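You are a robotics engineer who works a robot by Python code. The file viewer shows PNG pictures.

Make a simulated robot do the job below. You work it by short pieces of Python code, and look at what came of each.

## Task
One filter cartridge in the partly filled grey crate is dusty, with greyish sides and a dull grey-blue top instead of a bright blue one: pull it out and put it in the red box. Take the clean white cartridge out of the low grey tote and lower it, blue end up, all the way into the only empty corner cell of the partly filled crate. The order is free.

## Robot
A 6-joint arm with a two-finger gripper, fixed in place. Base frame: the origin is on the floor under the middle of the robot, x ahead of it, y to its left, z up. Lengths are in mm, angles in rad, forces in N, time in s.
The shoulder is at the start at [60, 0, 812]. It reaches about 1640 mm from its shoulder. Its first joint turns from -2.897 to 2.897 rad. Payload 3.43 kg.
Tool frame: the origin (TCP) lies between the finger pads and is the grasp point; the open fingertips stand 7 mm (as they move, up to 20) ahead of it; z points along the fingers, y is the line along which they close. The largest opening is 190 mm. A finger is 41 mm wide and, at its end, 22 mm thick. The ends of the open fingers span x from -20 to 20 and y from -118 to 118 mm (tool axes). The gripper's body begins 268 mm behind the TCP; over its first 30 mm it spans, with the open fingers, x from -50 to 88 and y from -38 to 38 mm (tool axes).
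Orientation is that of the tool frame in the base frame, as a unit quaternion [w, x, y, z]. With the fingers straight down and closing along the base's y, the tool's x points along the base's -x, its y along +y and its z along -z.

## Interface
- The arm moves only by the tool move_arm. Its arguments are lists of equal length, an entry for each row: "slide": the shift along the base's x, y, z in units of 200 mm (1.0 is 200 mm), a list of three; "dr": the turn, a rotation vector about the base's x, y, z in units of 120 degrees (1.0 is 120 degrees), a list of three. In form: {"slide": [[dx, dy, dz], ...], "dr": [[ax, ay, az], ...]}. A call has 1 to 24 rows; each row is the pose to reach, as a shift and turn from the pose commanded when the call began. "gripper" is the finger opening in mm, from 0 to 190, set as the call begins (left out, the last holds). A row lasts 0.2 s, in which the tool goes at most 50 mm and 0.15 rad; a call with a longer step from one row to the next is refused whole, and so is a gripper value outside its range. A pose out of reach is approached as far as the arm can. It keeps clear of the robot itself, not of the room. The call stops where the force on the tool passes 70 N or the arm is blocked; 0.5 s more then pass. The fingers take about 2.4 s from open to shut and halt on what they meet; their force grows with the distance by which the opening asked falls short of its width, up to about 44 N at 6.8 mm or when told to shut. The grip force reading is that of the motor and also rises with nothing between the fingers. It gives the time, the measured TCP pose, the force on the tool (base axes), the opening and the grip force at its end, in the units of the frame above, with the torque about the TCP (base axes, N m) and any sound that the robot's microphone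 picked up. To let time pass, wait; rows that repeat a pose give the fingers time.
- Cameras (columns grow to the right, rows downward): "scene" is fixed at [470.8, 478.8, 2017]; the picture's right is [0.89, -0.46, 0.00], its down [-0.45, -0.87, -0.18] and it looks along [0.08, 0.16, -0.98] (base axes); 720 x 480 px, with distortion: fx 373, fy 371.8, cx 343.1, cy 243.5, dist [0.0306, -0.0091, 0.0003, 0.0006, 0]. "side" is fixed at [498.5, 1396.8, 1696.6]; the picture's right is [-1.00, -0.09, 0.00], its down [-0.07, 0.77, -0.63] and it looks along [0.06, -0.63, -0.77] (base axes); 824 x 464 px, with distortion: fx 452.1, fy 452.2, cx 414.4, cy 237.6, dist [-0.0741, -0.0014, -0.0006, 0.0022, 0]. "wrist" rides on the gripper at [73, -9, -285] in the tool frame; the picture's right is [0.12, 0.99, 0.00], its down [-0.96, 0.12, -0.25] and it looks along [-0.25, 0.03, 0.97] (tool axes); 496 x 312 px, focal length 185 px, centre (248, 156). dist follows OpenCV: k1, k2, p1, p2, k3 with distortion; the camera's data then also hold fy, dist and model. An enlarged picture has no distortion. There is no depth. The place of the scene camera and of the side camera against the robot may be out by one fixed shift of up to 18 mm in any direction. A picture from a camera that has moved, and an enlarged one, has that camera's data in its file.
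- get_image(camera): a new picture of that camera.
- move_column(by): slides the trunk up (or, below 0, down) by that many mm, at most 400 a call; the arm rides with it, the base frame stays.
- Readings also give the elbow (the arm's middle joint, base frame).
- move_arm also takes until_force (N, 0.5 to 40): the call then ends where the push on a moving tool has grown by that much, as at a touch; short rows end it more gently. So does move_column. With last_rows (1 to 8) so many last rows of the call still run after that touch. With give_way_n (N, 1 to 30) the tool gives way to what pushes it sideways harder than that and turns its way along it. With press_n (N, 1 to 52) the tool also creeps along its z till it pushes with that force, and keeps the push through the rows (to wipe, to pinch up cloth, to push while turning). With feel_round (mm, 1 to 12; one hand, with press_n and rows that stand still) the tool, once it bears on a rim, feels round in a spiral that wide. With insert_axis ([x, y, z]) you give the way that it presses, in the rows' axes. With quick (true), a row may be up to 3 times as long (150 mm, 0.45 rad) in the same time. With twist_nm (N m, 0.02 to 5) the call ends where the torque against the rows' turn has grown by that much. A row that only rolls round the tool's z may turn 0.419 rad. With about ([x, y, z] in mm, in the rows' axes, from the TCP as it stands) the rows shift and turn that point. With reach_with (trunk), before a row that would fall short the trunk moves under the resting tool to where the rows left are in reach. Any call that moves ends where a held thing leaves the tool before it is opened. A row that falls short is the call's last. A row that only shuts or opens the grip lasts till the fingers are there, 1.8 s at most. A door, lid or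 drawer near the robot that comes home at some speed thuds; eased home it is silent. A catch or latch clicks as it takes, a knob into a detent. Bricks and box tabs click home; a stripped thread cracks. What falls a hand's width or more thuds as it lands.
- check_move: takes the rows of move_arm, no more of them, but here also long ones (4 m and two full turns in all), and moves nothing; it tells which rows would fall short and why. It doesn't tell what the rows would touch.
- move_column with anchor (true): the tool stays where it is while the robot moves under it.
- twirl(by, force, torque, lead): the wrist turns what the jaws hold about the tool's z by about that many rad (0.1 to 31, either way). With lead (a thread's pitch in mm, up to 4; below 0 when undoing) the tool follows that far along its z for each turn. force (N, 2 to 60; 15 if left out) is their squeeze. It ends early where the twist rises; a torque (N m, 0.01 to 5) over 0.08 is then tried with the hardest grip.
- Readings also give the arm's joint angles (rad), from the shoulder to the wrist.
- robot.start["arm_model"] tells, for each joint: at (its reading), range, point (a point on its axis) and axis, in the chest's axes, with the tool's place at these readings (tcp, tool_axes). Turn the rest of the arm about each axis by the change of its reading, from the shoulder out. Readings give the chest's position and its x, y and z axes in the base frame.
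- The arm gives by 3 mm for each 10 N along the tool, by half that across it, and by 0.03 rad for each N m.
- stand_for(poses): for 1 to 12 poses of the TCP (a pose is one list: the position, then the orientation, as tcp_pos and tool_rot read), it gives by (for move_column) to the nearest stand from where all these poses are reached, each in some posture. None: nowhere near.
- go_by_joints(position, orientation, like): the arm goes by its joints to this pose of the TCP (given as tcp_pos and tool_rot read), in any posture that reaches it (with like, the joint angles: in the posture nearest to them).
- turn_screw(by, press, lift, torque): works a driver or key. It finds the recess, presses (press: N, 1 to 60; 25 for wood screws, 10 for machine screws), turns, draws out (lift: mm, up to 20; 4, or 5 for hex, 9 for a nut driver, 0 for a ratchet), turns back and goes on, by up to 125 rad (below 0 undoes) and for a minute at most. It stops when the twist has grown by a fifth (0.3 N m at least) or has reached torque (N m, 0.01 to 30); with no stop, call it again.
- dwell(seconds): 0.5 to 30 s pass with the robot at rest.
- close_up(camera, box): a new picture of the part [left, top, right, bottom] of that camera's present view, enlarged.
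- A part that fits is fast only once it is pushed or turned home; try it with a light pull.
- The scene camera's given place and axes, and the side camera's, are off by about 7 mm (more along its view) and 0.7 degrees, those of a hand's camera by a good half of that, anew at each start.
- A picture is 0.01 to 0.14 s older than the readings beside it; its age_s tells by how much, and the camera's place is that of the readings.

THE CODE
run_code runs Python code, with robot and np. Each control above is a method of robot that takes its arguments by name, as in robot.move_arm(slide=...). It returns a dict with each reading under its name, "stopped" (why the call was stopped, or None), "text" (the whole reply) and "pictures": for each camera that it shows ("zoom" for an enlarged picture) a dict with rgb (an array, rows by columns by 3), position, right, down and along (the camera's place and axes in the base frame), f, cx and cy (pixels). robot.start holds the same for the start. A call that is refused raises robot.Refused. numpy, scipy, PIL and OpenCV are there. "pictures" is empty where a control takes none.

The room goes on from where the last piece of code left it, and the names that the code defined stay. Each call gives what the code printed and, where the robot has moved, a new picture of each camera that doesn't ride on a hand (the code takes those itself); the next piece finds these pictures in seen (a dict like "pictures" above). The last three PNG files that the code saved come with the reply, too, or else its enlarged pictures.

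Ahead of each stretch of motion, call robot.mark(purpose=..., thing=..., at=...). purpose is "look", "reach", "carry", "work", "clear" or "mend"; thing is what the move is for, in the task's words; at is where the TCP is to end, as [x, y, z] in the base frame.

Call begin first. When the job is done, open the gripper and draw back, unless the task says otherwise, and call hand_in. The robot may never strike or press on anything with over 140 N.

Request:
begin()

```text
The code runs in /workdir/runs/start0.
clock: 0.0
tcp_pos: [643.0, 536.7, 1115.9]
tool_rot: [0.0, 0.0, 1.0, 0.001]
force: [0.6, 0.7, 0.6]
wrist_torque: [0.01, 0.03, 0.02]
width: 190.0
finger_force: 0.1
joint angles: [-0.744, 0.342, 0.0, 1.187, 0.0, 1.613, 0.742]
elbow: [270.4, 189.9, 1465.7]
trunk travel left (down, up): [-187.0, 53.0]
chest position: [-0.4, 0.4, 812.7]
chest axes: [[1.0, 0.0004, -0.0001], [-0.0004, 1.0, -0.0003], [0.0001, 0.0003, 1.0]]
at 0 s; pictures: scene, side
```

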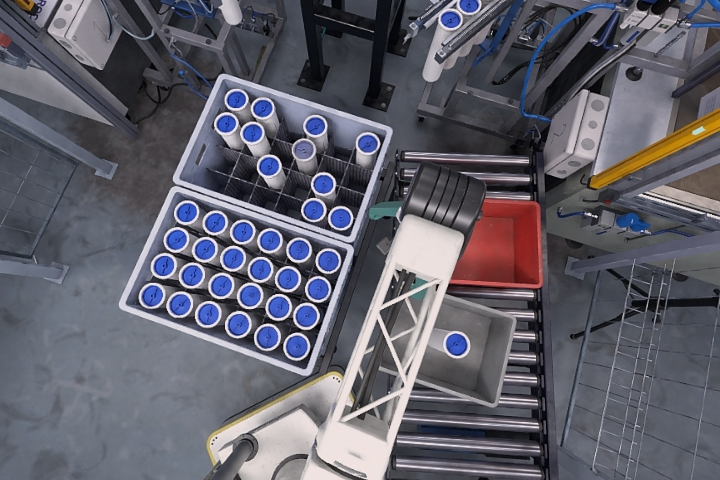

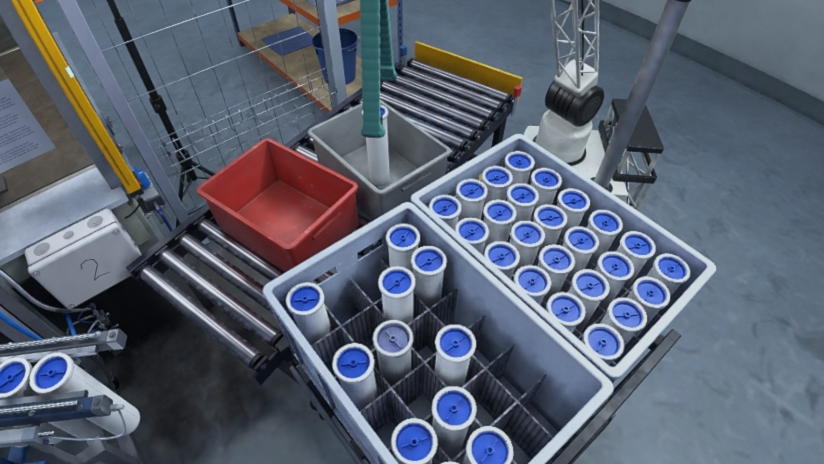

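```python
print(robot.start.keys())
for k,v in robot.start.items():
    if k!='pictures': print(k, v)
for c,p in robot.start['pictures'].items():
    print(c,{k:v for k,v in p.items() if k!='rgb'})
from PIL import Image
a=robot.close_up(camera='scene',box=[160,60,410,260])
b=robot.close_up(camera='side',box=[250,190,630,464])
w=robot.get_image(camera='wrist')
Z1=a['pictures']['zoom'];Z2=b['pictures']['zoom'];W0=w['pictures']['wrist']
for n,p in (('z1',Z1),('z2',Z2),('w0',W0)):
    print({k:v for k,v in p.items() if k!='rgb'},p['rgb'].shape)
    Image.fromarray(p['rgb']).save(n+'.png')
```

```text
dict_keys(['stopped', 'text', 'clock', 'tcp_pos', 'tool_rot', 'force', 'wrist_torque', 'width', 'finger_force', 'joint angles', 'elbow', 'trunk travel left (down, up)', 'chest position', 'chest axes', 'pictures', 'arm_model'])
stopped None
text clock: 0.0
tcp_pos: [643.0, 536.7, 1115.9]
tool_rot: [0.0, 0.0, 1.0, 0.001]
force: [0.6, 0.7, 0.6]
wrist_torque: [0.01, 0.03, 0.02]
width: 190.0
finger_force: 0.1
joint angles: [-0.744, 0.342, 0.0, 1.187, 0.0, 1.613, 0.742]
elbow: [270.4, 189.9, 1465.7]
trunk travel left (down, up): [-187.0, 53.0]
chest position: [-0.4, 0.4, 812.7]
chest axes: [[1.0, 0.0004, -0.0001], [-0.0004, 1.0, -0.0003], [0.0001, 0.0003, 1.0]]
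clock 0.0
tcp_pos [643.0, 536.7, 1115.9]
tool_rot [0.0, 0.0, 1.0, 0.001]
force [0.6, 0.7, 0.6]
wrist_torque [0.01, 0.03, 0.02]
width 190.0
finger_force 0.1
joint angles [-0.744, 0.342, 0.0, 1.187, 0.0, 1.613, 0.742]
elbow [270.4, 189.9, 1465.7]
trunk travel left (down, up) [-187.0, 53.0]
chest position [-0.4, 0.4, 812.7]
chest axes [[1.0, 0.0004, -0.0001], [-0.0004, 1.0, -0.0003], [0.0001, 0.0003, 1.0]]
arm_model {'at': [-0.74299, 0.34174, 0.0, 1.18717, 0.0, 1.61286, 0.74264], 'range': [[-2.86234, 2.86234], [-1.46608, 2.05949], [0.0, 0.0], [0.03491, 2.56563], [-2.86234, 2.86234], [-2.00713, 2.00713], [-3.00197, 3.00197]], 'point': [[60.0, -0.2, -214.3], [59.9, -0.2, 0.1], [112.3, 47.9, 200.1], [267.6, 190.4, 650.9], [386.7, 299.8, 705.3], [643.1, 535.3, 720.0], [643.1, 535.4, 650.0]], 'axis': [[0.0001, 0.0003, -1.0], [-0.6765, 0.7364, 0.0001], [0.0, 0.0, 0.0], [-0.6765, 0.7364, 0.0001], [0.7358, 0.6759, 0.0421], [-0.6765, 0.7364, 0.0001], [0.0, 0.0001, -1.0]], 'slides': [False, False, False, False, False, False, False], 'tcp': [643.1, 535.4, 305.0], 'tool_axes': [[-1.0, -0.0004, 0.0], [-0.0004, 1.0, 0.0001], [0.0, 0.0001, -1.0]]}
scene {'position': array([ 470.8,  478.8, 2017. ]), 'right': array([ 0.888 , -0.4598,  0.    ]), 'down': array([-0.4524, -0.8739, -0.178 ]), 'along': array([ 0.0818,  0.1581, -0.984 ]), 'f': 373.0, 'cx': 343.1, 'cy': 243.5, 'fy': 371.8, 'dist': array([ 0.0306, -0.0091,  0.0003,  0.0006,  0.    ]), 'model': 'radial', 'age_s': 0.038}
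wrist {'position': array([ 571.1,  527.4, 1401.3]), 'right': array([-1.218e-01,  9.926e-01, -7.000e-04]), 'down': array([0.9617, 0.1182, 0.2473]), 'along': array([ 0.2455,  0.0294, -0.9689]), 'f': 184.9, 'cx': 248.0, 'cy': 156.0, 'age_s': 0.047}
side {'position': array([ 498.5, 1396.8, 1696.6]), 'right': array([-0.9958, -0.092 ,  0.    ]), 'down': array([-0.0713,  0.7712, -0.6325]), 'along': array([ 0.0582, -0.6299, -0.7745]), 'f': 452.1, 'cx': 414.4, 'cy': 237.6, 'fy': 452.2, 'dist': array([-0.0741, -0.0014, -0.0006,  0.0022,  0.    ]), 'model': 'radial', 'age_s': 0.049}
{'position': array([ 470.8,  478.8, 2017. ]), 'right': array([ 0.888 , -0.4598,  0.    ]), 'down': array([-0.4524, -0.8739, -0.178 ]), 'along': array([ 0.0818,  0.1581, -0.984 ]), 'f': 902.1, 'cx': 499.2, 'cy': 442.1, 'age_s': 0.038} (482, 720, 3)
{'position': array([ 498.5, 1396.8, 1696.6]), 'right': array([-0.9958, -0.092 ,  0.    ]), 'down': array([-0.0713,  0.7712, -0.6325]), 'along': array([ 0.0582, -0.6299, -0.7745]), 'f': 733.5, 'cx': 368.9, 'cy': 78.2, 'age_s': 0.049} (460, 824, 3)
{'position': array([ 571.1,  527.4, 1401.3]), 'right': array([-1.218e-01,  9.926e-01, -7.000e-04]), 'down': array([0.9617, 0.1182, 0.2473]), 'along': array([ 0.2455,  0.0294, -0.9689]), 'f': 184.9, 'cx': 248.0, 'cy': 156.0, 'age_s': 0.047} (312, 496, 3)
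at 0 s; pictures: z1.png, z2.png, w0.png
```

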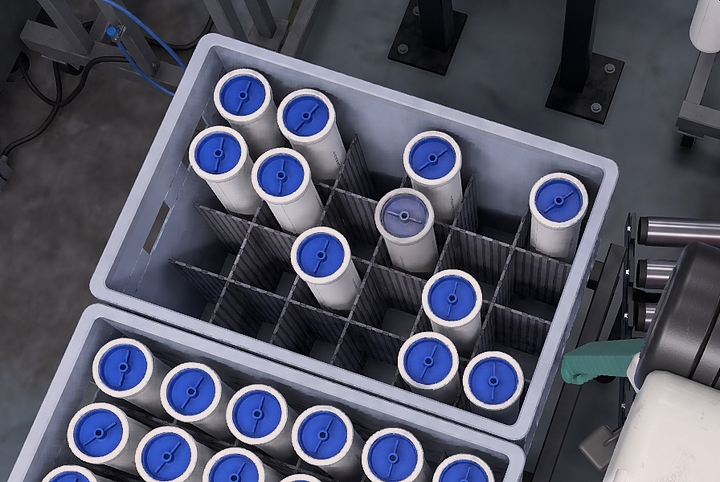

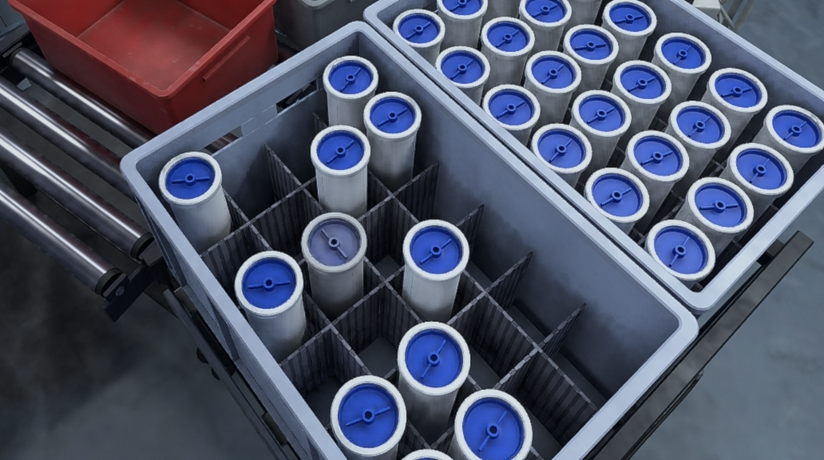

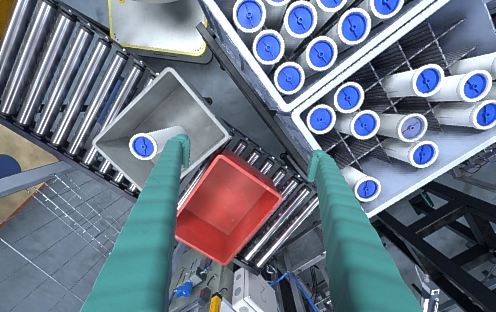

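```python
import cv2
def ray(p,u,v):
    fy=p.get('fy',p['f'])
    if 'dist' in p:
        K=np.array([[p['f'],0,p['cx']],[0,fy,p['cy']],[0,0,1]])
        x,y=cv2.undistortPoints(np.array([[[u,v]]],float),K,np.array(p['dist'],float))[0,0]
    else:
        x,y=(u-p['cx'])/p['f'],(v-p['cy'])/fy
    d=x*np.array(p['right'])+y*np.array(p['down'])+np.array(p['along'])
    return np.array(p['position'],float),d/np.linalg.norm(d)
def proj(p,X):
    X=np.atleast_2d(X)-np.array(p['position'])
    c=np.stack([X@p['right'],X@p['down'],X@p['along']],1)
    fy=p.get('fy',p['f'])
    K=np.array([[p['f'],0,p['cx']],[0,fy,p['cy']],[0,0,1]])
    return cv2.projectPoints(c,np.zeros(3),np.zeros(3),K,np.array(p.get('dist',np.zeros(5)),float))[0][:,0]
def tri(*obs):
    A=np.zeros((3,3));b=np.zeros(3);rs=[]
    for p,u,v in obs:
        o,d=ray(p,u,v);M=np.eye(3)-np.outer(d,d);A+=M;b+=M@o;rs.append((o,M))
    X=np.linalg.solve(A,b)
    return X,[float(np.linalg.norm(M@(X-o))) for o,M in rs]
def atz(p,u,v,z):
    o,d=ray(p,u,v);return o+d*(z-o[2])/d[2]
def zoom(cam,box,name=None):
    p=robot.close_up(camera=cam,box=box)['pictures']['zoom']
    if name: Image.fromarray(p['rgb']).save(name+'.png')
    return p
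np.set_printoptions(precision=1,suppress=True)
Z3=zoom('scene',[370,180,570,420],'z3')
Z4=zoom('side',[185,85,465,275],'z4')
Z5=zoom('wrist',[80,50,300,280],'z5')
for p in (Z3,Z4,Z5): print(p['f'],p['cx'],p['cy'],p['rgb'].shape)
```

```text
751.2 107.2 128.0 (482, 720, 3)
1061.9 630.8 369.7 (460, 824, 3)
250.8 326.7 143.8 (312, 496, 3)
at 0 s; pictures: z3.png, z4.png, z5.png
```

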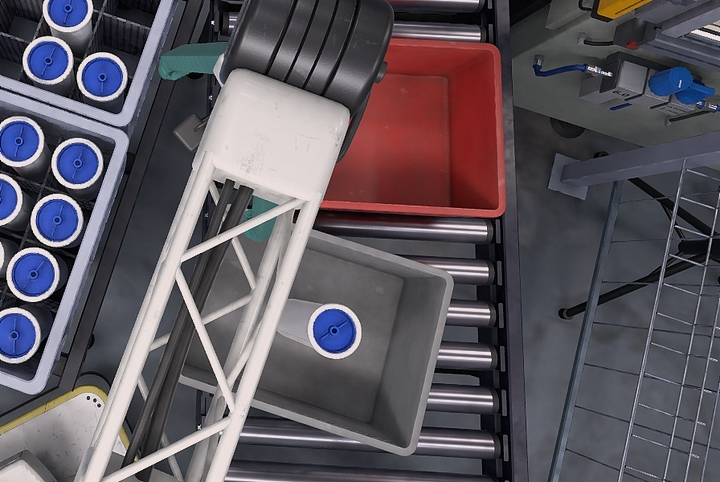

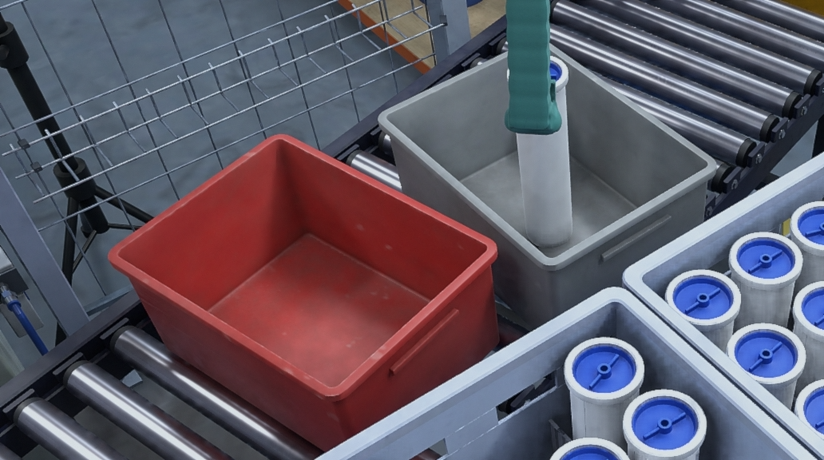

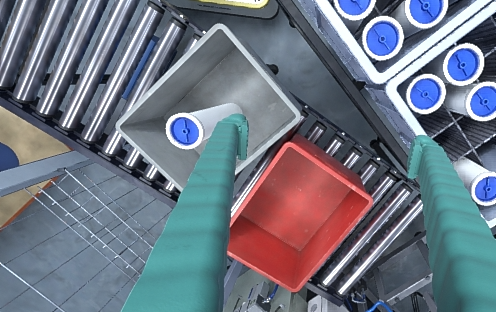

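```python
from scipy import ndimage as ndi
def blobs(p,minA=40):
    im=p['rgb'].astype(int)
    m=(im[...,2]-im[...,0]>55)&(im[...,2]-im[...,1]>35)
    m=ndi.binary_fill_holes(ndi.binary_closing(m,iterations=1))
    L,n=ndi.label(m);out=[]
    for i in range(1,n+1):
        ys,xs=np.nonzero(L==i)
        if len(xs)<minA: continue
        cs,_=cv2.findContours((L==i).astype(np.uint8),cv2.RETR_EXTERNAL,cv2.CHAIN_APPROX_NONE)
        if len(cs[0])<6: continue
        e=cv2.fitEllipse(cs[0])
        fill=len(xs)/(np.pi*(e[1][0]+1)*(e[1][1]+1)/4)
        if 0.85<fill<1.15 and e[1][0]/e[1][1]>0.45: out.append((xs.mean(),ys.mean(),e[1][0]+1,e[1][1]+1))
    return np.array(out)
S0=robot.start['pictures']['scene'];D0=robot.start['pictures']['side']
for n,p in (('scene',S0),('side',D0),('wrist',W0)):
    B=blobs(p);print(n)
    for b in B: print(b, atz(p,b[0],b[1],900))
print(tri((Z1,404,215),(Z2,334,242),(W0,411.5,127.5)))
print(tri((Z1,404,215),(Z2,334,242)),tri((Z1,404,215),(W0,411.5,127.5)),tri((Z2,334,242),(W0,411.5,127.5)))
print(tri((Z3,334,331),(Z5,184.5,130.5)))
```

```text
scene
[468.7   5.7  12.5  20.8] [1319.6 1192.8  900. ]
[450.1  19.4  16.3  19.7] [1238.1 1177.   900. ]
[236.1  99.3  16.9  19.5] [ 474.3 1243.   900. ]
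[262.5 108.   17.3  19.5] [ 537.5 1176.1  900. ]
[225.9 123.5  17.5  19.7] [ 409.9 1180.9  900. ]
[315.1 125.8  17.5  19.2] [ 661.1 1043.   900. ]
[252.  132.9  17.6  19.7] [ 470.5 1113.2  900. ]
[367.3 143.1  17.5  19.4] [782.3 912.9 900. ]
[268.7 166.   18.8  20.2] [469.8 987.7 900. ]
[323.1 183.8  18.5  19.7] [595.6 856.5 900. ]
[313.3 209.7  19.3  19.7] [530.8 795.2 900. ]
[186.5 212.1  18.7  21.2] [181.1 967.4 900. ]
[340.3 218.   19.5  20.3] [592.8 733.5 900. ]
[215.  222.2  19.1  20.3] [245.6 898.  900. ]
[631.9 222.2  16.6  31.9] [1370.  315.  900.]
[242.5 231.6  19.4  20.7] [307.7 832.5 900. ]
[176.3 239.4  19.5  21.2] [120.1 902.3 900. ]
[269.6 240.1  19.5  20.5] [369.8 770.6 900. ]
[204.7 249.2  19.6  21. ] [183.8 835.1 900. ]
[298.6 249.7  20.1  20.6] [435.1 703.4 900. ]
[232.8 258.2  19.8  21.3] [247.7 771.1 900. ]
[328.  260.5  20.2  20.5] [499.  632.7 900. ]
[163.6 265.5  19.8  21.5] [ 55.6 845.8 900. ]
[260.2 269.2  20.1  20.8] [306.6 702.9 900. ]
[191.7 275.   19.9  21.5] [118.3 780.9 900. ]
[287.6 278.5  20.4  20.9] [367.3 639.7 900. ]
[221.2 285.4  20.2  21.3] [183.3 712.1 900. ]
[317.8 288.8  20.8  20.9] [433.6 570.9 900. ]
[151.9 295.3  20.3  22.2] [ -8.5 779.2 900. ]
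[249.9 295.4  20.5  21.3] [246.4 646.  900. ]
[179.8 304.2  20.6  21.9] [ 53.7 717.5 900. ]
[278.4 306.8  20.6  21.4] [306.8 577.1 900. ]
[207.9 314.   20.8  22.1] [115.2 653.4 900. ]
[306.  315.7  21.1  21.4] [367.5 516.6 900. ]
[238.1 324.1  20.8  21.8] [181.1 586.3 900. ]
[267.2 336.8  20.9  21.6] [241.1 514.3 900. ]
[456.1 344.   20.8  22.2] [717.2 245.8 900. ]
[296.4 346.1  21.5  21.8] [304.8 451.9 900. ]
side
[403.1  48.6   6.4  10.4] [ 677.7 -102.8  900. ]
[519.2 161.   15.1  24.3] [305.5 461.9 900. ]
[496.8 176.3  16.7  24.8] [366.7 527.3 900. ]
[545.9 178.5  15.9  25.3] [240.9 523.4 900. ]
[471.2 190.   17.3  25.6] [431.4 583.3 900. ]
[522.4 194.4  17.5  26.1] [304.6 586.6 900. ]
[573.7 199.8  17.3  26.7] [179.  593.2 900. ]
[444.6 206.6  19.2  26.1] [494.7 646.1 900. ]
[499.4 211.8  18.9  26.7] [363.3 650.8 900. ]
[550.1 216.6  18.9  27.3] [243.1 655.1 900. ]
[605.4 221.9  18.2  27.9] [112.5 659.5 900. ]
[471.3 230.6  20.7  27.8] [429.6 716.1 900. ]
[527.2 233.4  19.9  28. ] [301.2 712.7 900. ]
[402.4 236.9  21.3  27.6] [585.7 749.3 900. ]
[581.2 239.7  19.5  28.7] [178.4 720.  900. ]
[637.7 244.4  19.3  29.4] [ 49.  722.3 900. ]
[501.4 255.1  22.1  28.9] [362.4 781.1 900. ]
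[556.5 258.7  21.4  29.4] [241.1 780.  900. ]
[428.3 260.1  23.2  28.8] [522.2 809.4 900. ]
[615.6 265.6  20.8  30.6] [112.  787.6 900. ]
[671.7 267.9  20.2  30.9] [-13.9 782.8 900. ]
[531.8 280.5  23.2  30.1] [299.8 842.9 900. ]
[396.3 281.7  24.7  29.9] [585.4 872.  900. ]
[590.2 284.5  22.5  30.9] [176.2 842.6 900. ]
[651.  292.1  22.   32.2] [ 48.4 851.1 900. ]
[304.3 298.7  25.2  31. ] [769.7 931.7 900. ]
[565.6 308.6  24.7  32.3] [235.5 906.3 900. ]
[627.1 314.1  23.9  33.4] [110.6 908.9 900. ]
[391.9 339.   25.5  27.5] [ 578.4 1004.5  900. ]
[603.2 341.3  26.2  34.5] [169.7 974.3 900. ]
[455.  342.8  29.2  33.3] [ 457.  1001.2  900. ]
[352.8 362.7  31.1  33.7] [ 645.4 1059.9  900. ]
[ 50.4 372.5  25.2  39.1] [1230.3 1150.1  900. ]
[ 11.6 376.2  22.9  34.6] [1311.1 1170.   900. ]
[453.6 408.   34.3  36.6] [ 454.7 1127.   900. ]
[413.7 441.9  37.   38.7] [ 519.  1190.8  900. ]
[489.  448.   33.3  39. ] [ 392.9 1189.6  900. ]
wrist
[248.8  13.9  27.   29.2] [357.3 502.7 900. ]
[385.7   6.5  15.   27.5] [304.1 815.9 900. ]
[300.4  18.8  26.3  30.6] [352.5 624.3 900. ]
[353.9  26.   25.5  30.5] [351.7 753.2 900. ]
[268.1  46.7  25.3  28.6] [420.  557.7 900. ]
[321.   53.2  24.8  28.6] [418.4 688.5 900. ]
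[288.8  77.8  24.3  26.7] [483.2 620.2 900. ]
[427.8  80.   22.   28.5] [445.7 970.  900. ]
[475.2  85.5  20.7  28.9] [ 443.5 1094.7  900. ]
[348.3  97.1  22.7  26.6] [510.3 781.1 900. ]
[486.  114.7  18.2  25.5] [ 509.4 1153.7  900. ]
[320.6 118.7  22.1  24.9] [573.  721.8 900. ]
[364.8 124.2  21.1  25.2] [572.8 842.7 900. ]
[411.6 127.6  18.8  23.7] [566.  970.1 900. ]
[142.6 146.3  20.   23.5] [706.3 250.4 900. ]
[423.6 153.9  18.7  24.7] [ 632.4 1027.8  900. ]
[  8.  166.1  19.2  21.5] [ 810.7 -130.5  900. ]
[367.1 188.9  17.9  22.4] [754.4 901.1 900. ]
[184.1 289.4  13.5  20.5] [1193.9  382.5  900. ]
(array([579.4, 991.9, 880. ]), [14.981441607318528, 1.086673011280744, 14.140167639145385])
(array([586. , 993.6, 883.1]), [7.845057306892976, 7.845057306892705]) (array([579.4, 986. , 888.9]), [14.463117310824092, 14.463117310824131]) (array([572.2, 990.8, 877. ]), [6.552168754570149, 6.552168754570056])
(array([717.5, 238.4, 875.3]), [5.0533687028954, 5.053368702895484])
at 0 s; pictures: none, as the robot has not moved
```

```python
from scipy.optimize import least_squares
from scipy.spatial.transform import Rotation as Rot
def Rq(q): return Rot.from_quat([q[1],q[2],q[3],q[0]])
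def qR(R): q=R.as_quat();return [q[3],q[0],q[1],q[2]]
# views: (cam, picture, toolR)
views=[('scene',S0,None),('side',D0,None),('wrist',W0,Rq(robot.start['tool_rot']))]
Bs=[b for b in blobs(S0) if -100<atz(S0,b[0],b[1],880)[0]<900]
P=[atz(S0,b[0],b[1],880) for b in Bs]
obs=[(0,i,b[0],b[1],0.3) for i,b in enumerate(Bs)]
iD=len(P);P.append(atz(Z1,404,215,880))
iC=int(np.argmin([np.linalg.norm(p[:2]-[717,245]) for p in P]))
P=np.array(P)
def match(vi,pc=None,off=(0,0),tol=35,z=880,sig=0.3):
    p=views[vi][1];pc=pc or p;h,w=p['rgb'].shape[:2];o=[]
    for b in blobs(p):
        r=b[3]/2+1
        if b[0]<r or b[1]<r or b[0]>w-1-r or b[1]>h-1-r: continue
        X=atz(pc,b[0],b[1],z)[:2]+off
        d=np.linalg.norm(P[:,:2]-X,axis=1);i=int(d.argmin())
        if d[i]<tol and i!=iD: o.append((vi,i,b[0],b[1],sig))
    return o
obs+=match(1,off=(10,0));obs+=match(2,off=(20,0))
views+=[('scene',Z1,None),('side',Z2,None)]
obs+=[(3,iD,404,214.5,1.5),(4,iD,334,242,1.5),(2,iD,411.6,127.6,0.5)]
def corr(cam,p,Rt,x):
    q=dict(p)
    if cam=='scene': t=x[0:3]+x[18:21];R=Rot.from_rotvec(x[3:6])
    elif cam=='side': t=x[6:9]+x[18:21];R=Rot.from_rotvec(x[9:12])
    else: t=Rt.apply(x[12:15]);R=Rot.from_rotvec(Rt.apply(x[15:18]))
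    q['position']=np.array(p['position'])+t
    for k in ('right','down','along'): q[k]=R.apply(np.array(p[k],float))
    return q
sig=np.array([4,4,6]+[.008]*3+[4,5,5]+[.008]*3+[2.5,2.5,3]+[.0045]*3+[9]*3)
def res(y,level=True):
    x=y[:21];PP=y[21:].reshape(-1,3);r=[x/sig]
    O=np.array(obs)
    for vi,(c,p,Rt) in enumerate(views):
        o=O[O[:,0]==vi]
        if not len(o): continue
        q=corr(c,p,Rt,x)
        r.append(((proj(q,PP[o[:,1].astype(int)])-o[:,2:4])/o[:,4:5]).ravel())
    if level:
        idx=[i for i in range(iD+1) if i!=iC]
        r.append((PP[idx,2]-PP[idx,2].mean())/1.0)
    return np.concatenate(r)
def solve(level=True):
    global X,P,COV
    s=least_squares(res,np.r_[np.zeros(21),P.ravel()],args=(level,),x_scale=np.r_[sig,np.ones(P.size)*3],loss='soft_l1')
    X=s.x[:21];P=s.x[21:].reshape(-1,3);COV=np.linalg.inv(s.jac.T@s.jac)
    print('rms',np.sqrt(np.mean(s.fun**2)),'n',len(s.fun));print(X/sig)
    sd=np.sqrt(np.diag(COV))[21:].reshape(-1,3)
    print('dusty',P[iD],sd[iD],'clean',P[iC],sd[iC])
solve(False);print(P)
solve(True);print(P)
```

```text
rms 0.29970116316865947 n 187
[-0.1 -0.3  0.1  0.   0.9  2.8 -0.1 -0.1 -0.   0.2  0.7 -0.3 -0.1  0.2
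  0.   0.3 -0.7  0.5 -0.5 -1.3  0.1]
code4:51: RuntimeWarning: invalid value encountered in sqrt
  sd=np.sqrt(np.diag(COV))[21:].reshape(-1,3)
dusty [568.7 983.7 883.6] [4.2 4.9 6.1] clean [715.8 233.1 870.5] [4.5 4.8 8. ]
[[ 447.2 1120.9 1061. ]
 [ 509.2 1175.5  883.5]
 [ 366.2 1291.2  703.2]
 [ 637.5 1042.4  884.4]
 [ 443.2 1110.7  884.3]
 [ 763.2  912.2  884.6]
 [ 445.2  982.7  884.6]
 [ 575.7  851.6  885.1]
 [ 511.3  788.1  885.5]
 [ 152.2  955.7  885.6]
 [ 575.6  727.1  885.4]
 [ 219.3  886.5  885.7]
 [ 284.4  821.5  884.9]
 [  91.3  888.6  884.9]
 [ 348.6  759.4  885.9]
 [ 158.4  821.4  885.5]
 [ 416.6  693.1  885.5]
 [ 224.6  757.8  885.6]
 [ 482.9  622.7  886.1]
 [  27.4  829.7  885.2]
 [ 286.   689.7  886. ]
 [  92.6  765.1  885.3]
 [ 349.1  627.   886.1]
 [ 160.5  696.5  885.6]
 [ 418.1  558.7  886.1]
 [ -36.1  760.4  885.9]
 [ 226.3  630.7  885.7]
 [  28.5  699.1  886.1]
 [ 289.3  562.1  886.6]
 [  93.   635.3  886.2]
 [ 352.3  502.2  886.7]
 [ 161.4  568.6  886.8]
 [ 223.9  497.   886. ]
 [ 715.8  233.1  870.5]
 [ 289.9  435.2  886.5]
 [ 568.7  983.7  883.6]]
rms 0.2946803340956636 n 222
[-0.2 -0.3 -0.1  0.3  0.7  2.9  0.  -0.1  0.2  0.6  0.7 -0.3 -0.1  0.2
  0.1 -0.1 -0.9  0.4 -0.6 -1.4  0.2]
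dusty [569.  984.7 884.7] [3.8 4.5 5.6] clean [716.5 233.9 869.4] [4.  4.6 7.5]
[[ 443.8 1243.4  884.9]
 [ 509.3 1177.   884.7]
 [ 379.9 1179.   884.9]
 [ 637.8 1043.8  884.9]
 [ 443.3 1112.1  884.9]
 [ 763.5  913.6  884.9]
 [ 445.4  984.   884.8]
 [ 575.9  852.9  885. ]
 [ 511.5  789.4  885.1]
 [ 152.   956.8  885.1]
 [ 575.9  728.3  884.9]
 [ 219.2  887.6  885.1]
 [ 284.5  822.8  884.8]
 [  91.3  889.8  884.8]
 [ 348.6  760.6  885.2]
 [ 158.3  822.5  885. ]
 [ 416.8  694.3  884.9]
 [ 224.6  758.9  884.9]
 [ 483.1  623.8  885. ]
 [  27.3  830.9  884.8]
 [ 286.   690.8  885. ]
 [  92.5  766.2  884.8]
 [ 349.2  628.1  885. ]
 [ 160.4  697.7  884.8]
 [ 418.3  559.7  884.9]
 [ -36.4  761.4  885. ]
 [ 226.3  631.8  884.8]
 [  28.2  700.1  885. ]
 [ 289.3  563.   885.1]
 [  92.8  636.2  885. ]
 [ 352.4  503.   885. ]
 [ 161.2  569.5  885.1]
 [ 223.9  498.   884.8]
 [ 716.5  233.9  869.4]
 [ 290.   436.1  884.8]
 [ 569.   984.7  884.7]]
at 0 s; pictures: none, as the robot has not moved
```

```python
Z6=zoom('scene',[165,120,285,200],'z6')
Z7=zoom('side',[470,325,630,445],'z7')
Z8=zoom('side',[320,290,490,400],'z8')
for p in (Z6,Z7,Z8): print(p['f'],p['cx'],p['cy'],p['rgb'].shape)
```

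```text
2245.0 1067.1 743.0 (482, 720, 3)
1637.6 -92.0 -317.7 (460, 824, 3)
1849.4 452.0 -214.5 (460, 824, 3)
at 0 s; pictures: z6.png, z7.png, z8.png
```

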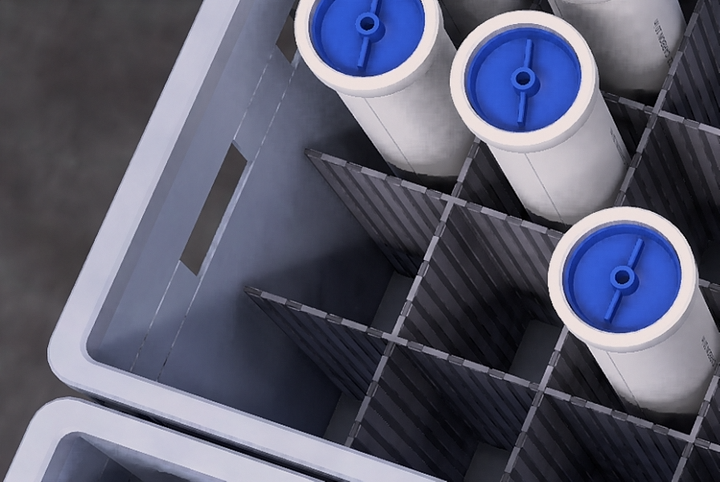

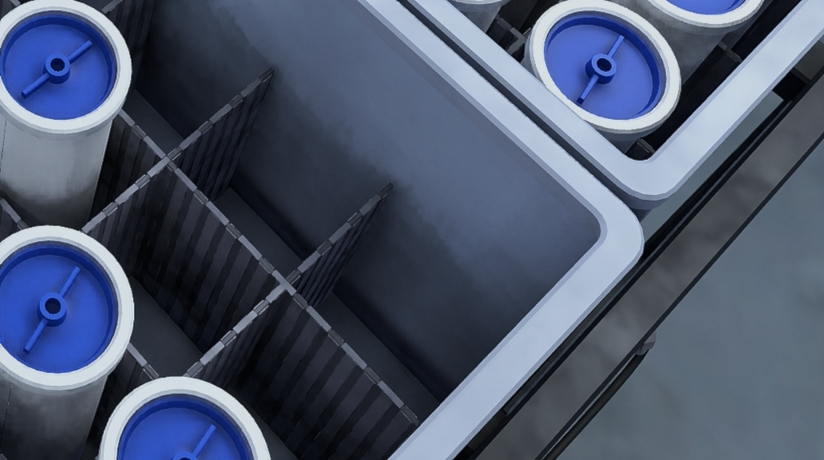

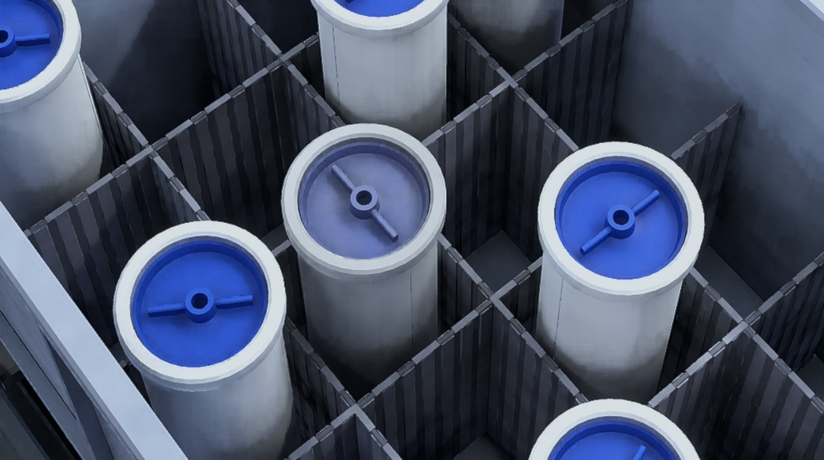

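```python
Rt0=Rq(robot.start['tool_rot'])
sc=lambda p:corr('scene',p,None,X); sd_=lambda p:corr('side',p,None,X); wr=lambda p,R:corr('wrist',p,R,X)
def T(n,*o):
    Xp,e=tri(*o);print(n,Xp,np.array(e));return Xp
c1=T('cross corner',(sc(Z6),392,339),(sd_(Z7),286,284))
c2=T('cross 2',(sc(Z6),542,388),(sd_(Z7),166,160))
T('rim inner corner',(sc(Z6),89,355),(sd_(Z7),607,232))
T('rim outer corner',(sc(Z6),52,372),(sd_(Z7),644,238))
T('dusty hub',(sc(Z1),404,214.5),(sd_(Z8),364,197))
T('nb hub',(sc(Z6),622,277),(sd_(Z8),621,216))
# diameter
a=atz(sd_(Z8),283,198,885);b=atz(sd_(Z8),446,198,885);print('cap',np.linalg.norm(a-b))
a=atz(sc(Z6),548,277,885);b=atz(sc(Z6),698,277,885);print('cap',np.linalg.norm(a-b))
# red box
r1=T('red far right',(sc(Z3),503,214),(sd_(Z4),280,135))
r2=T('red',(sc(Z3),497,46),(sd_(Z4),109,256),(wr(Z5,Rt0),296,291))
r3=T('red',(sd_(Z4),335,396),(wr(Z5,Rt0),373,201))
r4=T('red',(sd_(Z4),497,247),(wr(Z5,Rt0),288,141))
f1=T('red floor',(sc(Z3),450,207),(sd_(Z4),307,233))
f2=T('red floor',(sc(Z3),447,76),(sd_(Z4),203,313))
T('tote',(sc(Z3),452,275),(sd_(Z4),379,116))
T('tote',(sd_(Z4),550,267),(wr(Z5,Rt0),303,117))
T('tote',(sd_(Z4),717,165),(wr(Z5,Rt0),220,24))
T('tote',(sc(Z3),411,455),(wr(Z5,Rt0),116,125))
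for z in (600,610,620,630,640):
    print(z,proj(sd_(Z4),[[P[iC][0]-6,P[iC][1]+32,z]]),atz(sd_(Z4),307,233,z),atz(sc(Z3),447,76,z),atz(sc(Z3),450,207,z))
print(proj(sd_(Z4),P[iC]))
```

```text
cross corner [ 308.3 1053.9  782.9] [0.7 0.7]
cross 2 [374.2 988.1 783.2] [0.9 0.9]
rim inner corner [ 176.4 1058.   905.3] [2.5 2.5]
rim outer corner [ 156.5 1058.6  903.2] [1.1 1.1]
dusty hub [568.4 984.9 885.9] [1.1 1.1]
nb hub [445.  983.  884.8] [0.8 0.8]
cap 78.12965155701495
cap 80.12795120914673
red far right [1082.5  250.9  755.7] [3.3 3.3]
red [1221.4  506.3  759.4] [4.7 3.2 3.3]
red [882.5 695.8 761.8] [2.2 2.2]
red [741.4 445.3 759.4] [0.2 0.2]
red floor [1076.   278.8  596.9] [5.4 5.4]
red floor [1153.1  496.9  658.6] [18.8 18.8]
tote [953.3 203.2 760.9] [3.3 3.3]
tote [671.  478.8 764.8] [1.7 1.7]
tote [475.1 262.3 758.5] [2.7 2.7]
tote [759.1 -15.2 742.7] [1.8 1.8]
600 [[548.1 240.6]] [1068.3  283.6  600. ] [1204.8  500.4  600. ] [1080.5  279.5  600. ]
610 [[547.7 235.7]] [1063.1  293.6  610. ] [1199.6  500.1  610. ] [1076.2  280.8  610. ]
620 [[547.3 230.7]] [1057.9  303.6  620. ] [1194.4  499.9  620. ] [1071.9  282.1  620. ]
630 [[546.9 225.7]] [1052.6  313.6  630. ] [1189.2  499.6  630. ] [1067.5  283.4  630. ]
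640 [[546.6 220.6]] [1047.4  323.6  640. ] [1184.   499.4  640. ] [1063.2  284.7  640. ]
[[535.4  72.9]]
at 0 s; pictures: none, as the robot has not moved
```

```python
F1=zoom('side',[320,50,450,150],'f1')
F2=zoom('scene',[350,180,440,240],'f2')
F3=zoom('wrist',[160,110,340,220],'f3')
for p in (F1,F2,F3): print(p['f'],p['cx'],p['cy'],p['rgb'].shape)
U=(c1-c2);U[2]=0;U/=np.linalg.norm(U)
U2=P[0]-P[5];U2[2]=0;U2/=np.linalg.norm(U2);print(np.degrees(np.arctan2(U[1],U[0])),np.degrees(np.arctan2(U2[1],U2[0])))
V=np.array([-U[1],U[0],0])
def uv(Xp): return np.array([(Xp-c1)@U,(Xp-c1)@V,Xp[2]])
print('div ends',uv(atz(sc(Z6),246,290,783)),uv(atz(sc(Z6),306,152,783)),uv(atz(sd_(Z7),391,185,783)),uv(atz(sd_(Z7),272,70,783)))
print('rim inner',[uv(atz(sc(Z6),*q,904)) for q in ((96,325),(238,0),(130,371),(400,466))])
print('rim inner',[uv(atz(sd_(Z7),*q,904)) for q in ((590,196),(372,0),(590,258),(391,459))])
print('rim outer',[uv(atz(sc(Z6),*q,904)) for q in ((56,328),(203,0),(110,396),(370,480))])
print([uv(P[i]) for i in (0,1,2,3,4,5,6,7,8,10,iD)])
```

```text
2019.4 546.8 851.8 (460, 824, 3)
2987.2 -54.8 509.9 (482, 720, 3)
509.5 242.5 131.2 (312, 496, 3)
135.0905782721984 134.1103439546926
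div ends [ 91.1  -0.9 783. ] [ 90.5 -91.5 783. ] [  1.3  89.7 783. ] [-91.2  90.6 783. ]
rim inner [array([ 97.7,  72.3, 904. ]), array([  97.9, -121.5,  904. ]), array([ 70.9,  89.9, 904. ]), array([-81.9,  92.4, 904. ])]
rim inner [array([ 82. , 101.7, 904. ]), array([-58.7, 102.7, 904. ]), array([100.5,  75.6, 904. ]), array([ 97.2, -70.4, 904. ])]
rim outer [array([116.9,  80.6, 904. ]), array([ 115.8, -115.5,  904. ]), array([ 75.4, 105.8, 904. ]), array([-70. , 104.4, 904. ])]
[array([  37.8, -229.9,  884.9]), array([ -55.5, -229.1,  884.7]), array([  37.6, -139.1,  884.9]), array([-240.5, -225.4,  884.9]), array([ -54.5, -136.6,  884.9]), array([-421.4, -222.1,  884.9]), array([-146.4,  -47.3,  884.8]), array([-331.4,  -46.6,  885. ]), array([-330.7,   43.9,  885.1]), array([-419.3,   41.6,  884.9]), array([-233.4, -135.1,  884.7])]
at 0 s; pictures: f1.png, f2.png, f3.png
```

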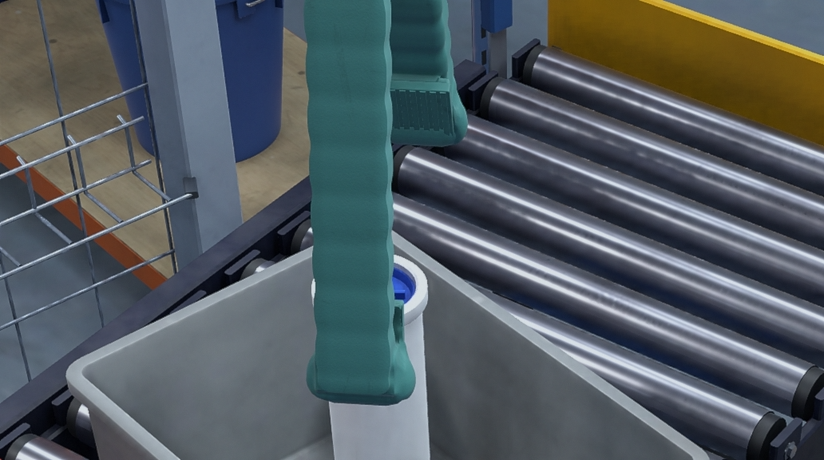

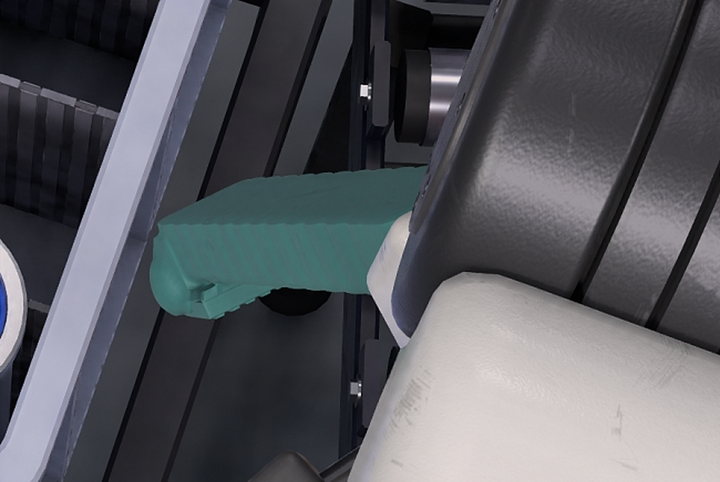

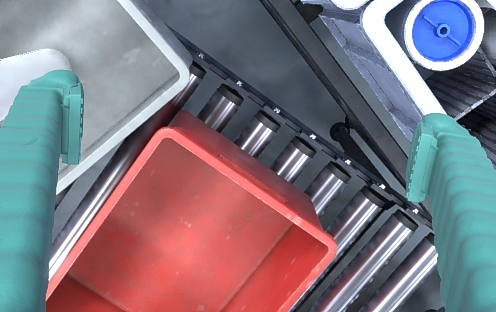

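```python
ang=np.radians(134.4);U=np.array([np.cos(ang),np.sin(ang),0]);V=np.array([-U[1],U[0],0])
def ortho(p,z,ur=(-110,140),vr=(-110,140),s=2.4,c=None):
    c=c1 if c is None else c
    us=np.arange(ur[0],ur[1],1/s);vs=np.arange(vr[0],vr[1],1/s)
    uu,vv=np.meshgrid(us,vs)
    Pts=np.array([c[0],c[1],z])+uu[...,None]*U+vv[...,None]*V
    q=proj(p,Pts.reshape(-1,3)).reshape(*uu.shape,2).astype(np.float32)
    im=cv2.remap(p['rgb'],q[...,0],q[...,1],cv2.INTER_CUBIC)
    return im,us,vs
def edges(prof,xs,th=3):
    g=ndi.gaussian_filter1d(prof,1.0,order=1)
    return [(round(float(xs[i]),1),round(float(g[i]))) for i in range(1,len(g)-1) if abs(g[i])>th and abs(g[i])>=abs(g[i-1]) and abs(g[i])>abs(g[i+1])]
for z in (904,912):
  ims=[]
  for n,p in (('scene',sc(Z6)),('side',sd_(Z7))):
    im,us,vs=ortho(p,z);g=im.astype(float).mean(2);ims.append(im)
    print(z,n,'V',[e for e in edges(g[:,(us>20)&(us<70)].mean(1),vs) if e[0]>70])
    print(z,n,'U',[e for e in edges(g[(vs>20)&(vs<70)].mean(0),us) if e[0]>70])
Image.fromarray(np.hstack(ims)).save('o.png')
Z9=zoom('side',[560,350,650,410],'z9')
Z10=zoom('side',[250,190,430,320],'z10')
```

```text
904 scene V [(91.3, 35), (93.3, 17), (105.4, -8), (107.9, -37), (109.6, -15), (112.5, 52), (114.2, 22), (129.2, -22), (132.9, -7), (134.6, -9)]
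904 scene U [(70.4, -8), (90.4, -3), (98.3, 31), (101.7, 3), (116.7, -45)]
904 side V [(95.8, 18), (99.6, 18), (112.5, -45), (117.1, 30), (120.4, 24), (132.5, -7), (133.8, -6), (135.4, 6), (137.5, -8)]
904 side U [(96.7, 42), (99.2, 9), (113.3, -17), (115.4, -42), (117.5, 6), (118.8, -17), (120.8, 25), (138.3, -20)]
912 scene V [(92.9, 36), (95.0, 16), (107.1, -8), (109.2, -36), (110.8, -15), (113.8, 49), (115.8, 21), (130.4, -23), (134.2, -7), (135.8, -8)]
912 scene U [(93.8, 32), (112.1, -45)]
912 side V [(91.3, 19), (95.0, 17), (107.9, -43), (112.5, 29), (115.4, 22), (127.9, -8), (128.8, -6), (130.4, 6), (132.5, -8)]
912 side U [(96.7, 42), (99.2, 9), (112.9, -16), (115.0, -41), (117.5, 6), (118.8, -16), (120.4, 23), (137.9, -21), (139.2, 7)]
at 0 s; pictures: o.png, z9.png, z10.png
```

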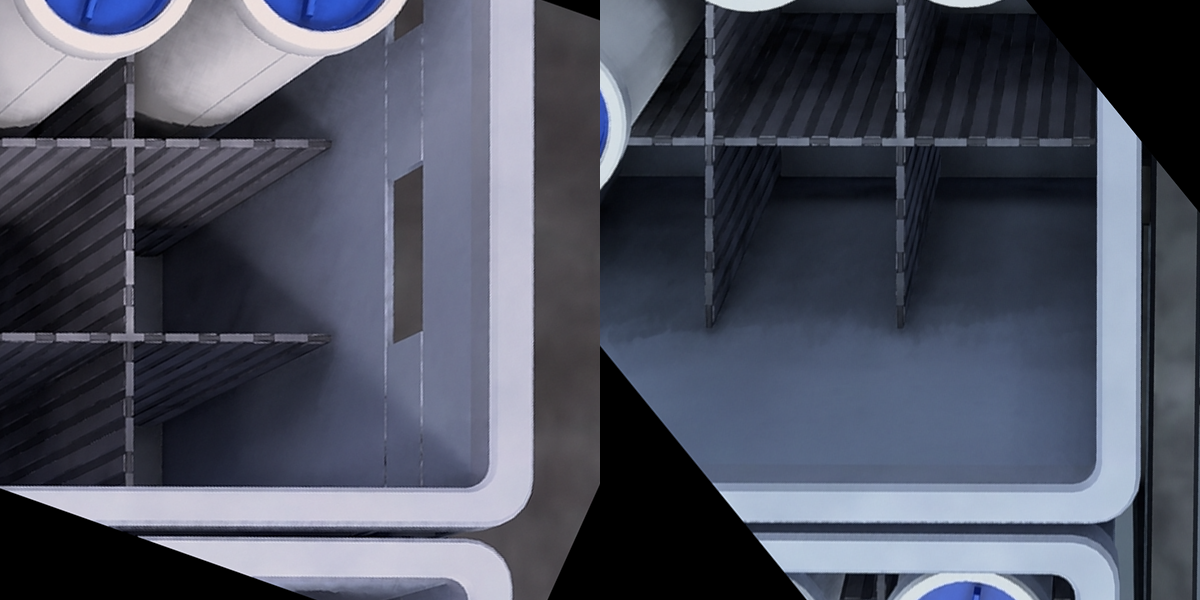

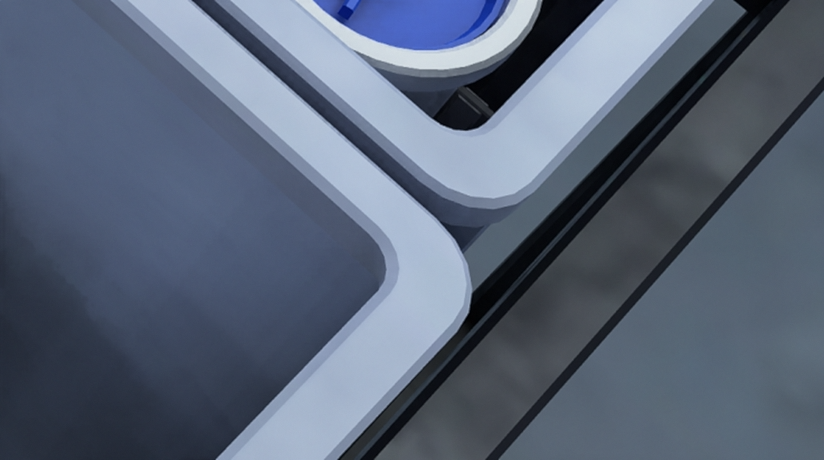

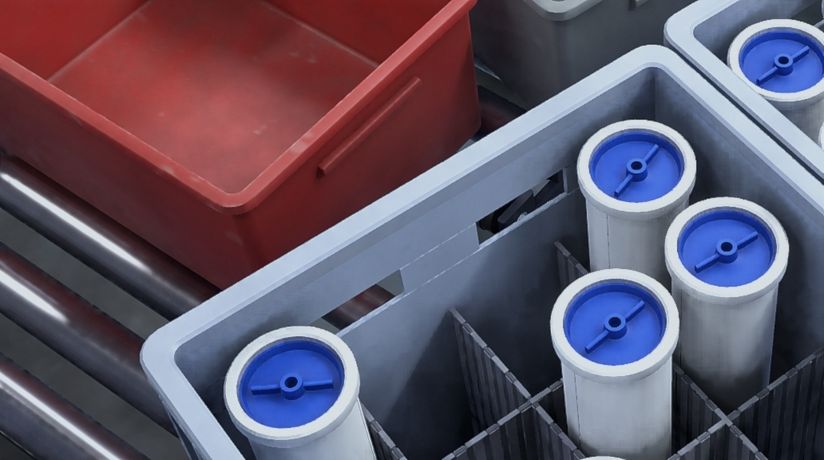

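```python
F4=zoom('wrist',[160,125,215,180],'f4')
F5=zoom('wrist',[290,140,345,195],'f5')
F6=zoom('side',[350,50,430,95],'f6')
for p in (F4,F5,F6): print(p['f'],p['cx'],p['cy'],p['rgb'].shape)
Rdown=Rq([0,0,1,0])
def Rtool(yaw,pitch=0,lean=0):
    # yaw about z from the start pose; pitch about the closing axis (fingers point to yawed +x); lean about yawed x (fingers point to yawed +y)
    return Rot.from_euler('z',yaw,degrees=True)*Rot.from_euler('x',lean,degrees=True)*Rot.from_euler('y',-pitch,degrees=True)*Rdown
def wd(p,R,tr=0):
    w=np.array(p)-415*R.apply([0,0,1]);return np.linalg.norm(w-[60,0,812.7+tr])
for n,p,R in [('dusty v',[569,985,880],Rtool(44)),('dusty v up',[569,985,1210],Rtool(44)),('dusty 30',[569,985,880],Rtool(44,30)),('dusty 30 up',[569,985,1210],Rtool(44,30)),('dusty 25 up',[569,985,1210],Rtool(44,25)),
  ('red',[980,475,865],Rtool(30,30)),('clean',[716,234,865],Rtool(0)),('clean up',[716,234,1220],Rtool(0)),('corner',[243,1055,880],Rtool(0)),('corner up',[243,1055,1070],Rtool(0)),('corner up5',[243,1031,1070],Rtool(0,0,5)),('corner up15',[243,984,1200],Rtool(0,0,15))]:
    r=robot.stand_for(poses=[list(map(float,p))+qR(R)])
    print(n,R.apply([0,0,1]).round(2),round(wd(p,R)),round(wd(p,R,53)),r['text'])
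```

```text
1048.9 591.2 175.9 (312, 496, 3)
1048.9 -146.3 90.8 (312, 496, 3)
4443.6 657.0 1870.8 (460, 824, 3)
dusty v [ 0.  0. -1.] 1209 1189 by: None
dusty v up [ 0.  0. -1.] 1374 1344 by: None
dusty 30 [ 0.4  0.3 -0.9] 1009 988 by: 0.0
dusty 30 up [ 0.4  0.3 -0.9] 1187 1154 by: None
dusty 25 up [ 0.3  0.3 -0.9] 1221 1188 by: None
red [ 0.4  0.2 -0.9] 925 903 by: 0.0
clean [ 0.  0. -1.] 839 810 by: 0.0
clean up [ 0.  0. -1.] 1078 1038 by: 0.0
corner [ 0.  0. -1.] 1174 1154 by: None
corner up [ 0.  0. -1.] 1264 1237 by: None
corner up5 [ 0.   0.1 -1. ] 1214 1185 by: None
corner up15 [ 0.   0.3 -1. ] 1193 1159 by: None
at 0 s; pictures: scene, side, f4.png, f5.png, f6.png
```

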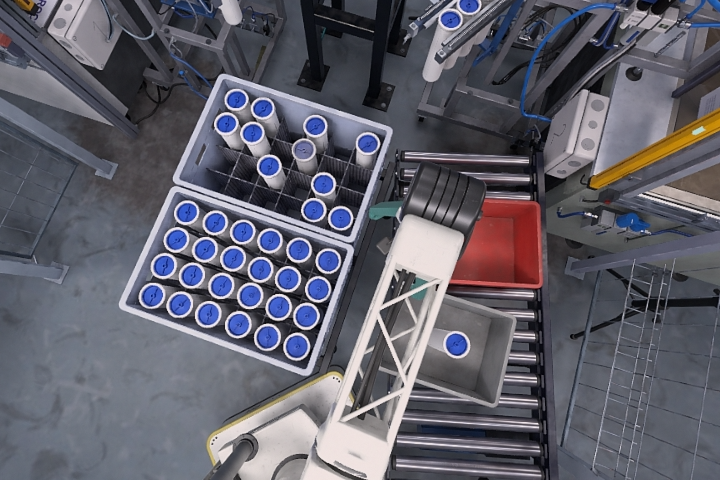

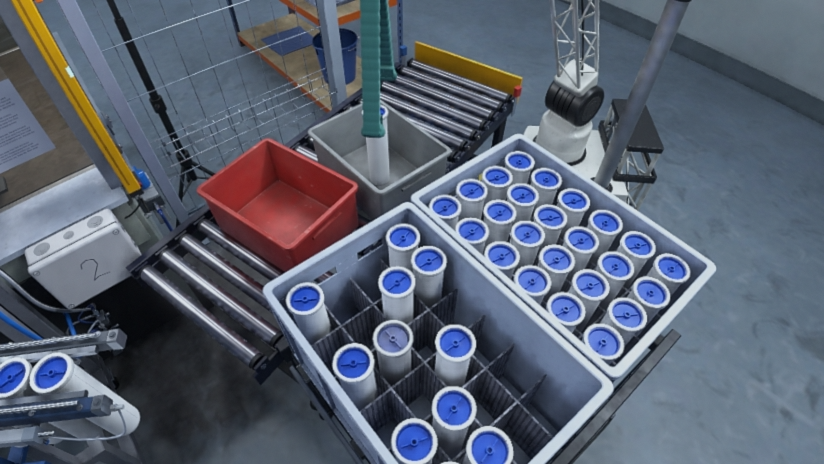

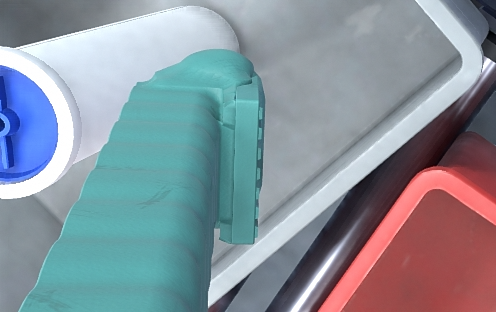

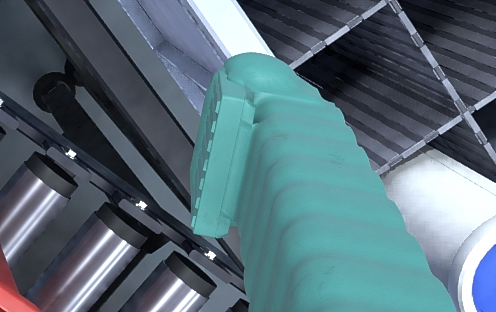

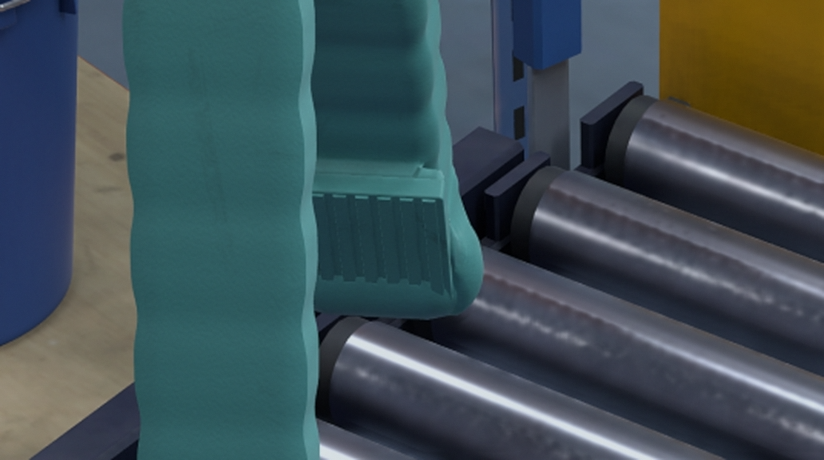

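```python
cmdP=np.array(robot.start['tcp_pos'],float);cmdR=Rq(robot.start['tool_rot'])
def rows(poses):
    return dict(slide=[((np.array(p)-cmdP)/200).tolist() for p,R in poses],dr=[((R*cmdR.inv()).as_rotvec()/np.radians(120)).tolist() for p,R in poses])
def chk(poses): return robot.check_move(**rows(poses))
for n,p,R in [('dusty v',[569,985,880],Rtool(44)),('dusty 30',[569,985,880],Rtool(44,30)),('dusty 30 up',[569,985,1210],Rtool(44,30)),('dusty 40 up',[569,985,1210],Rtool(44,40)),('dusty 45 up',[569,985,1210],Rtool(44,45)),
  ('corner',[243,1055,880],Rtool(0)),('corner up',[243,1055,1070],Rtool(0)),('corner up5',[243,1031,1070],Rtool(0,0,5)),('corner up15',[243,984,1200],Rtool(0,0,15))]:
    r=chk([(p,R)])
    print(n,round(wd(p,R)),round(wd(p,R,53)),r['text'],'|',robot.stand_for(poses=[list(map(float,p))+qR(R)])['text'])
print(r.keys())
```

```text
dusty v 1209 1189 every row is in reach | by: None
dusty 30 1009 988 every row is in reach | by: 0.0
dusty 30 up 1187 1154 every row is in reach | by: None
dusty 40 up 1119 1086 every row is in reach | by: 0.0
dusty 45 up 1084 1052 every row is in reach | by: 0.0
corner 1174 1154 every row is in reach | by: None
corner up 1264 1237 would fall short: row 1 (row 1: joint 5 at its end (1 is at the shoulder); short by 77.0 mm and 0.0 rad; no clear posture reaches the last pose from here; it does with the tool turned by [0.524, 0.0, 0.0] rad about the base axes; with reach_with the robot looks for a place from which the rows are in reach) | by: None
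corner up5 1214 1185 every row is in reach | by: None
corner up15 1193 1159 every row is in reach | by: None
dict_keys(['stopped', 'text', 'every row is in reach', 'pictures'])
at 0 s; pictures: scene, side
```

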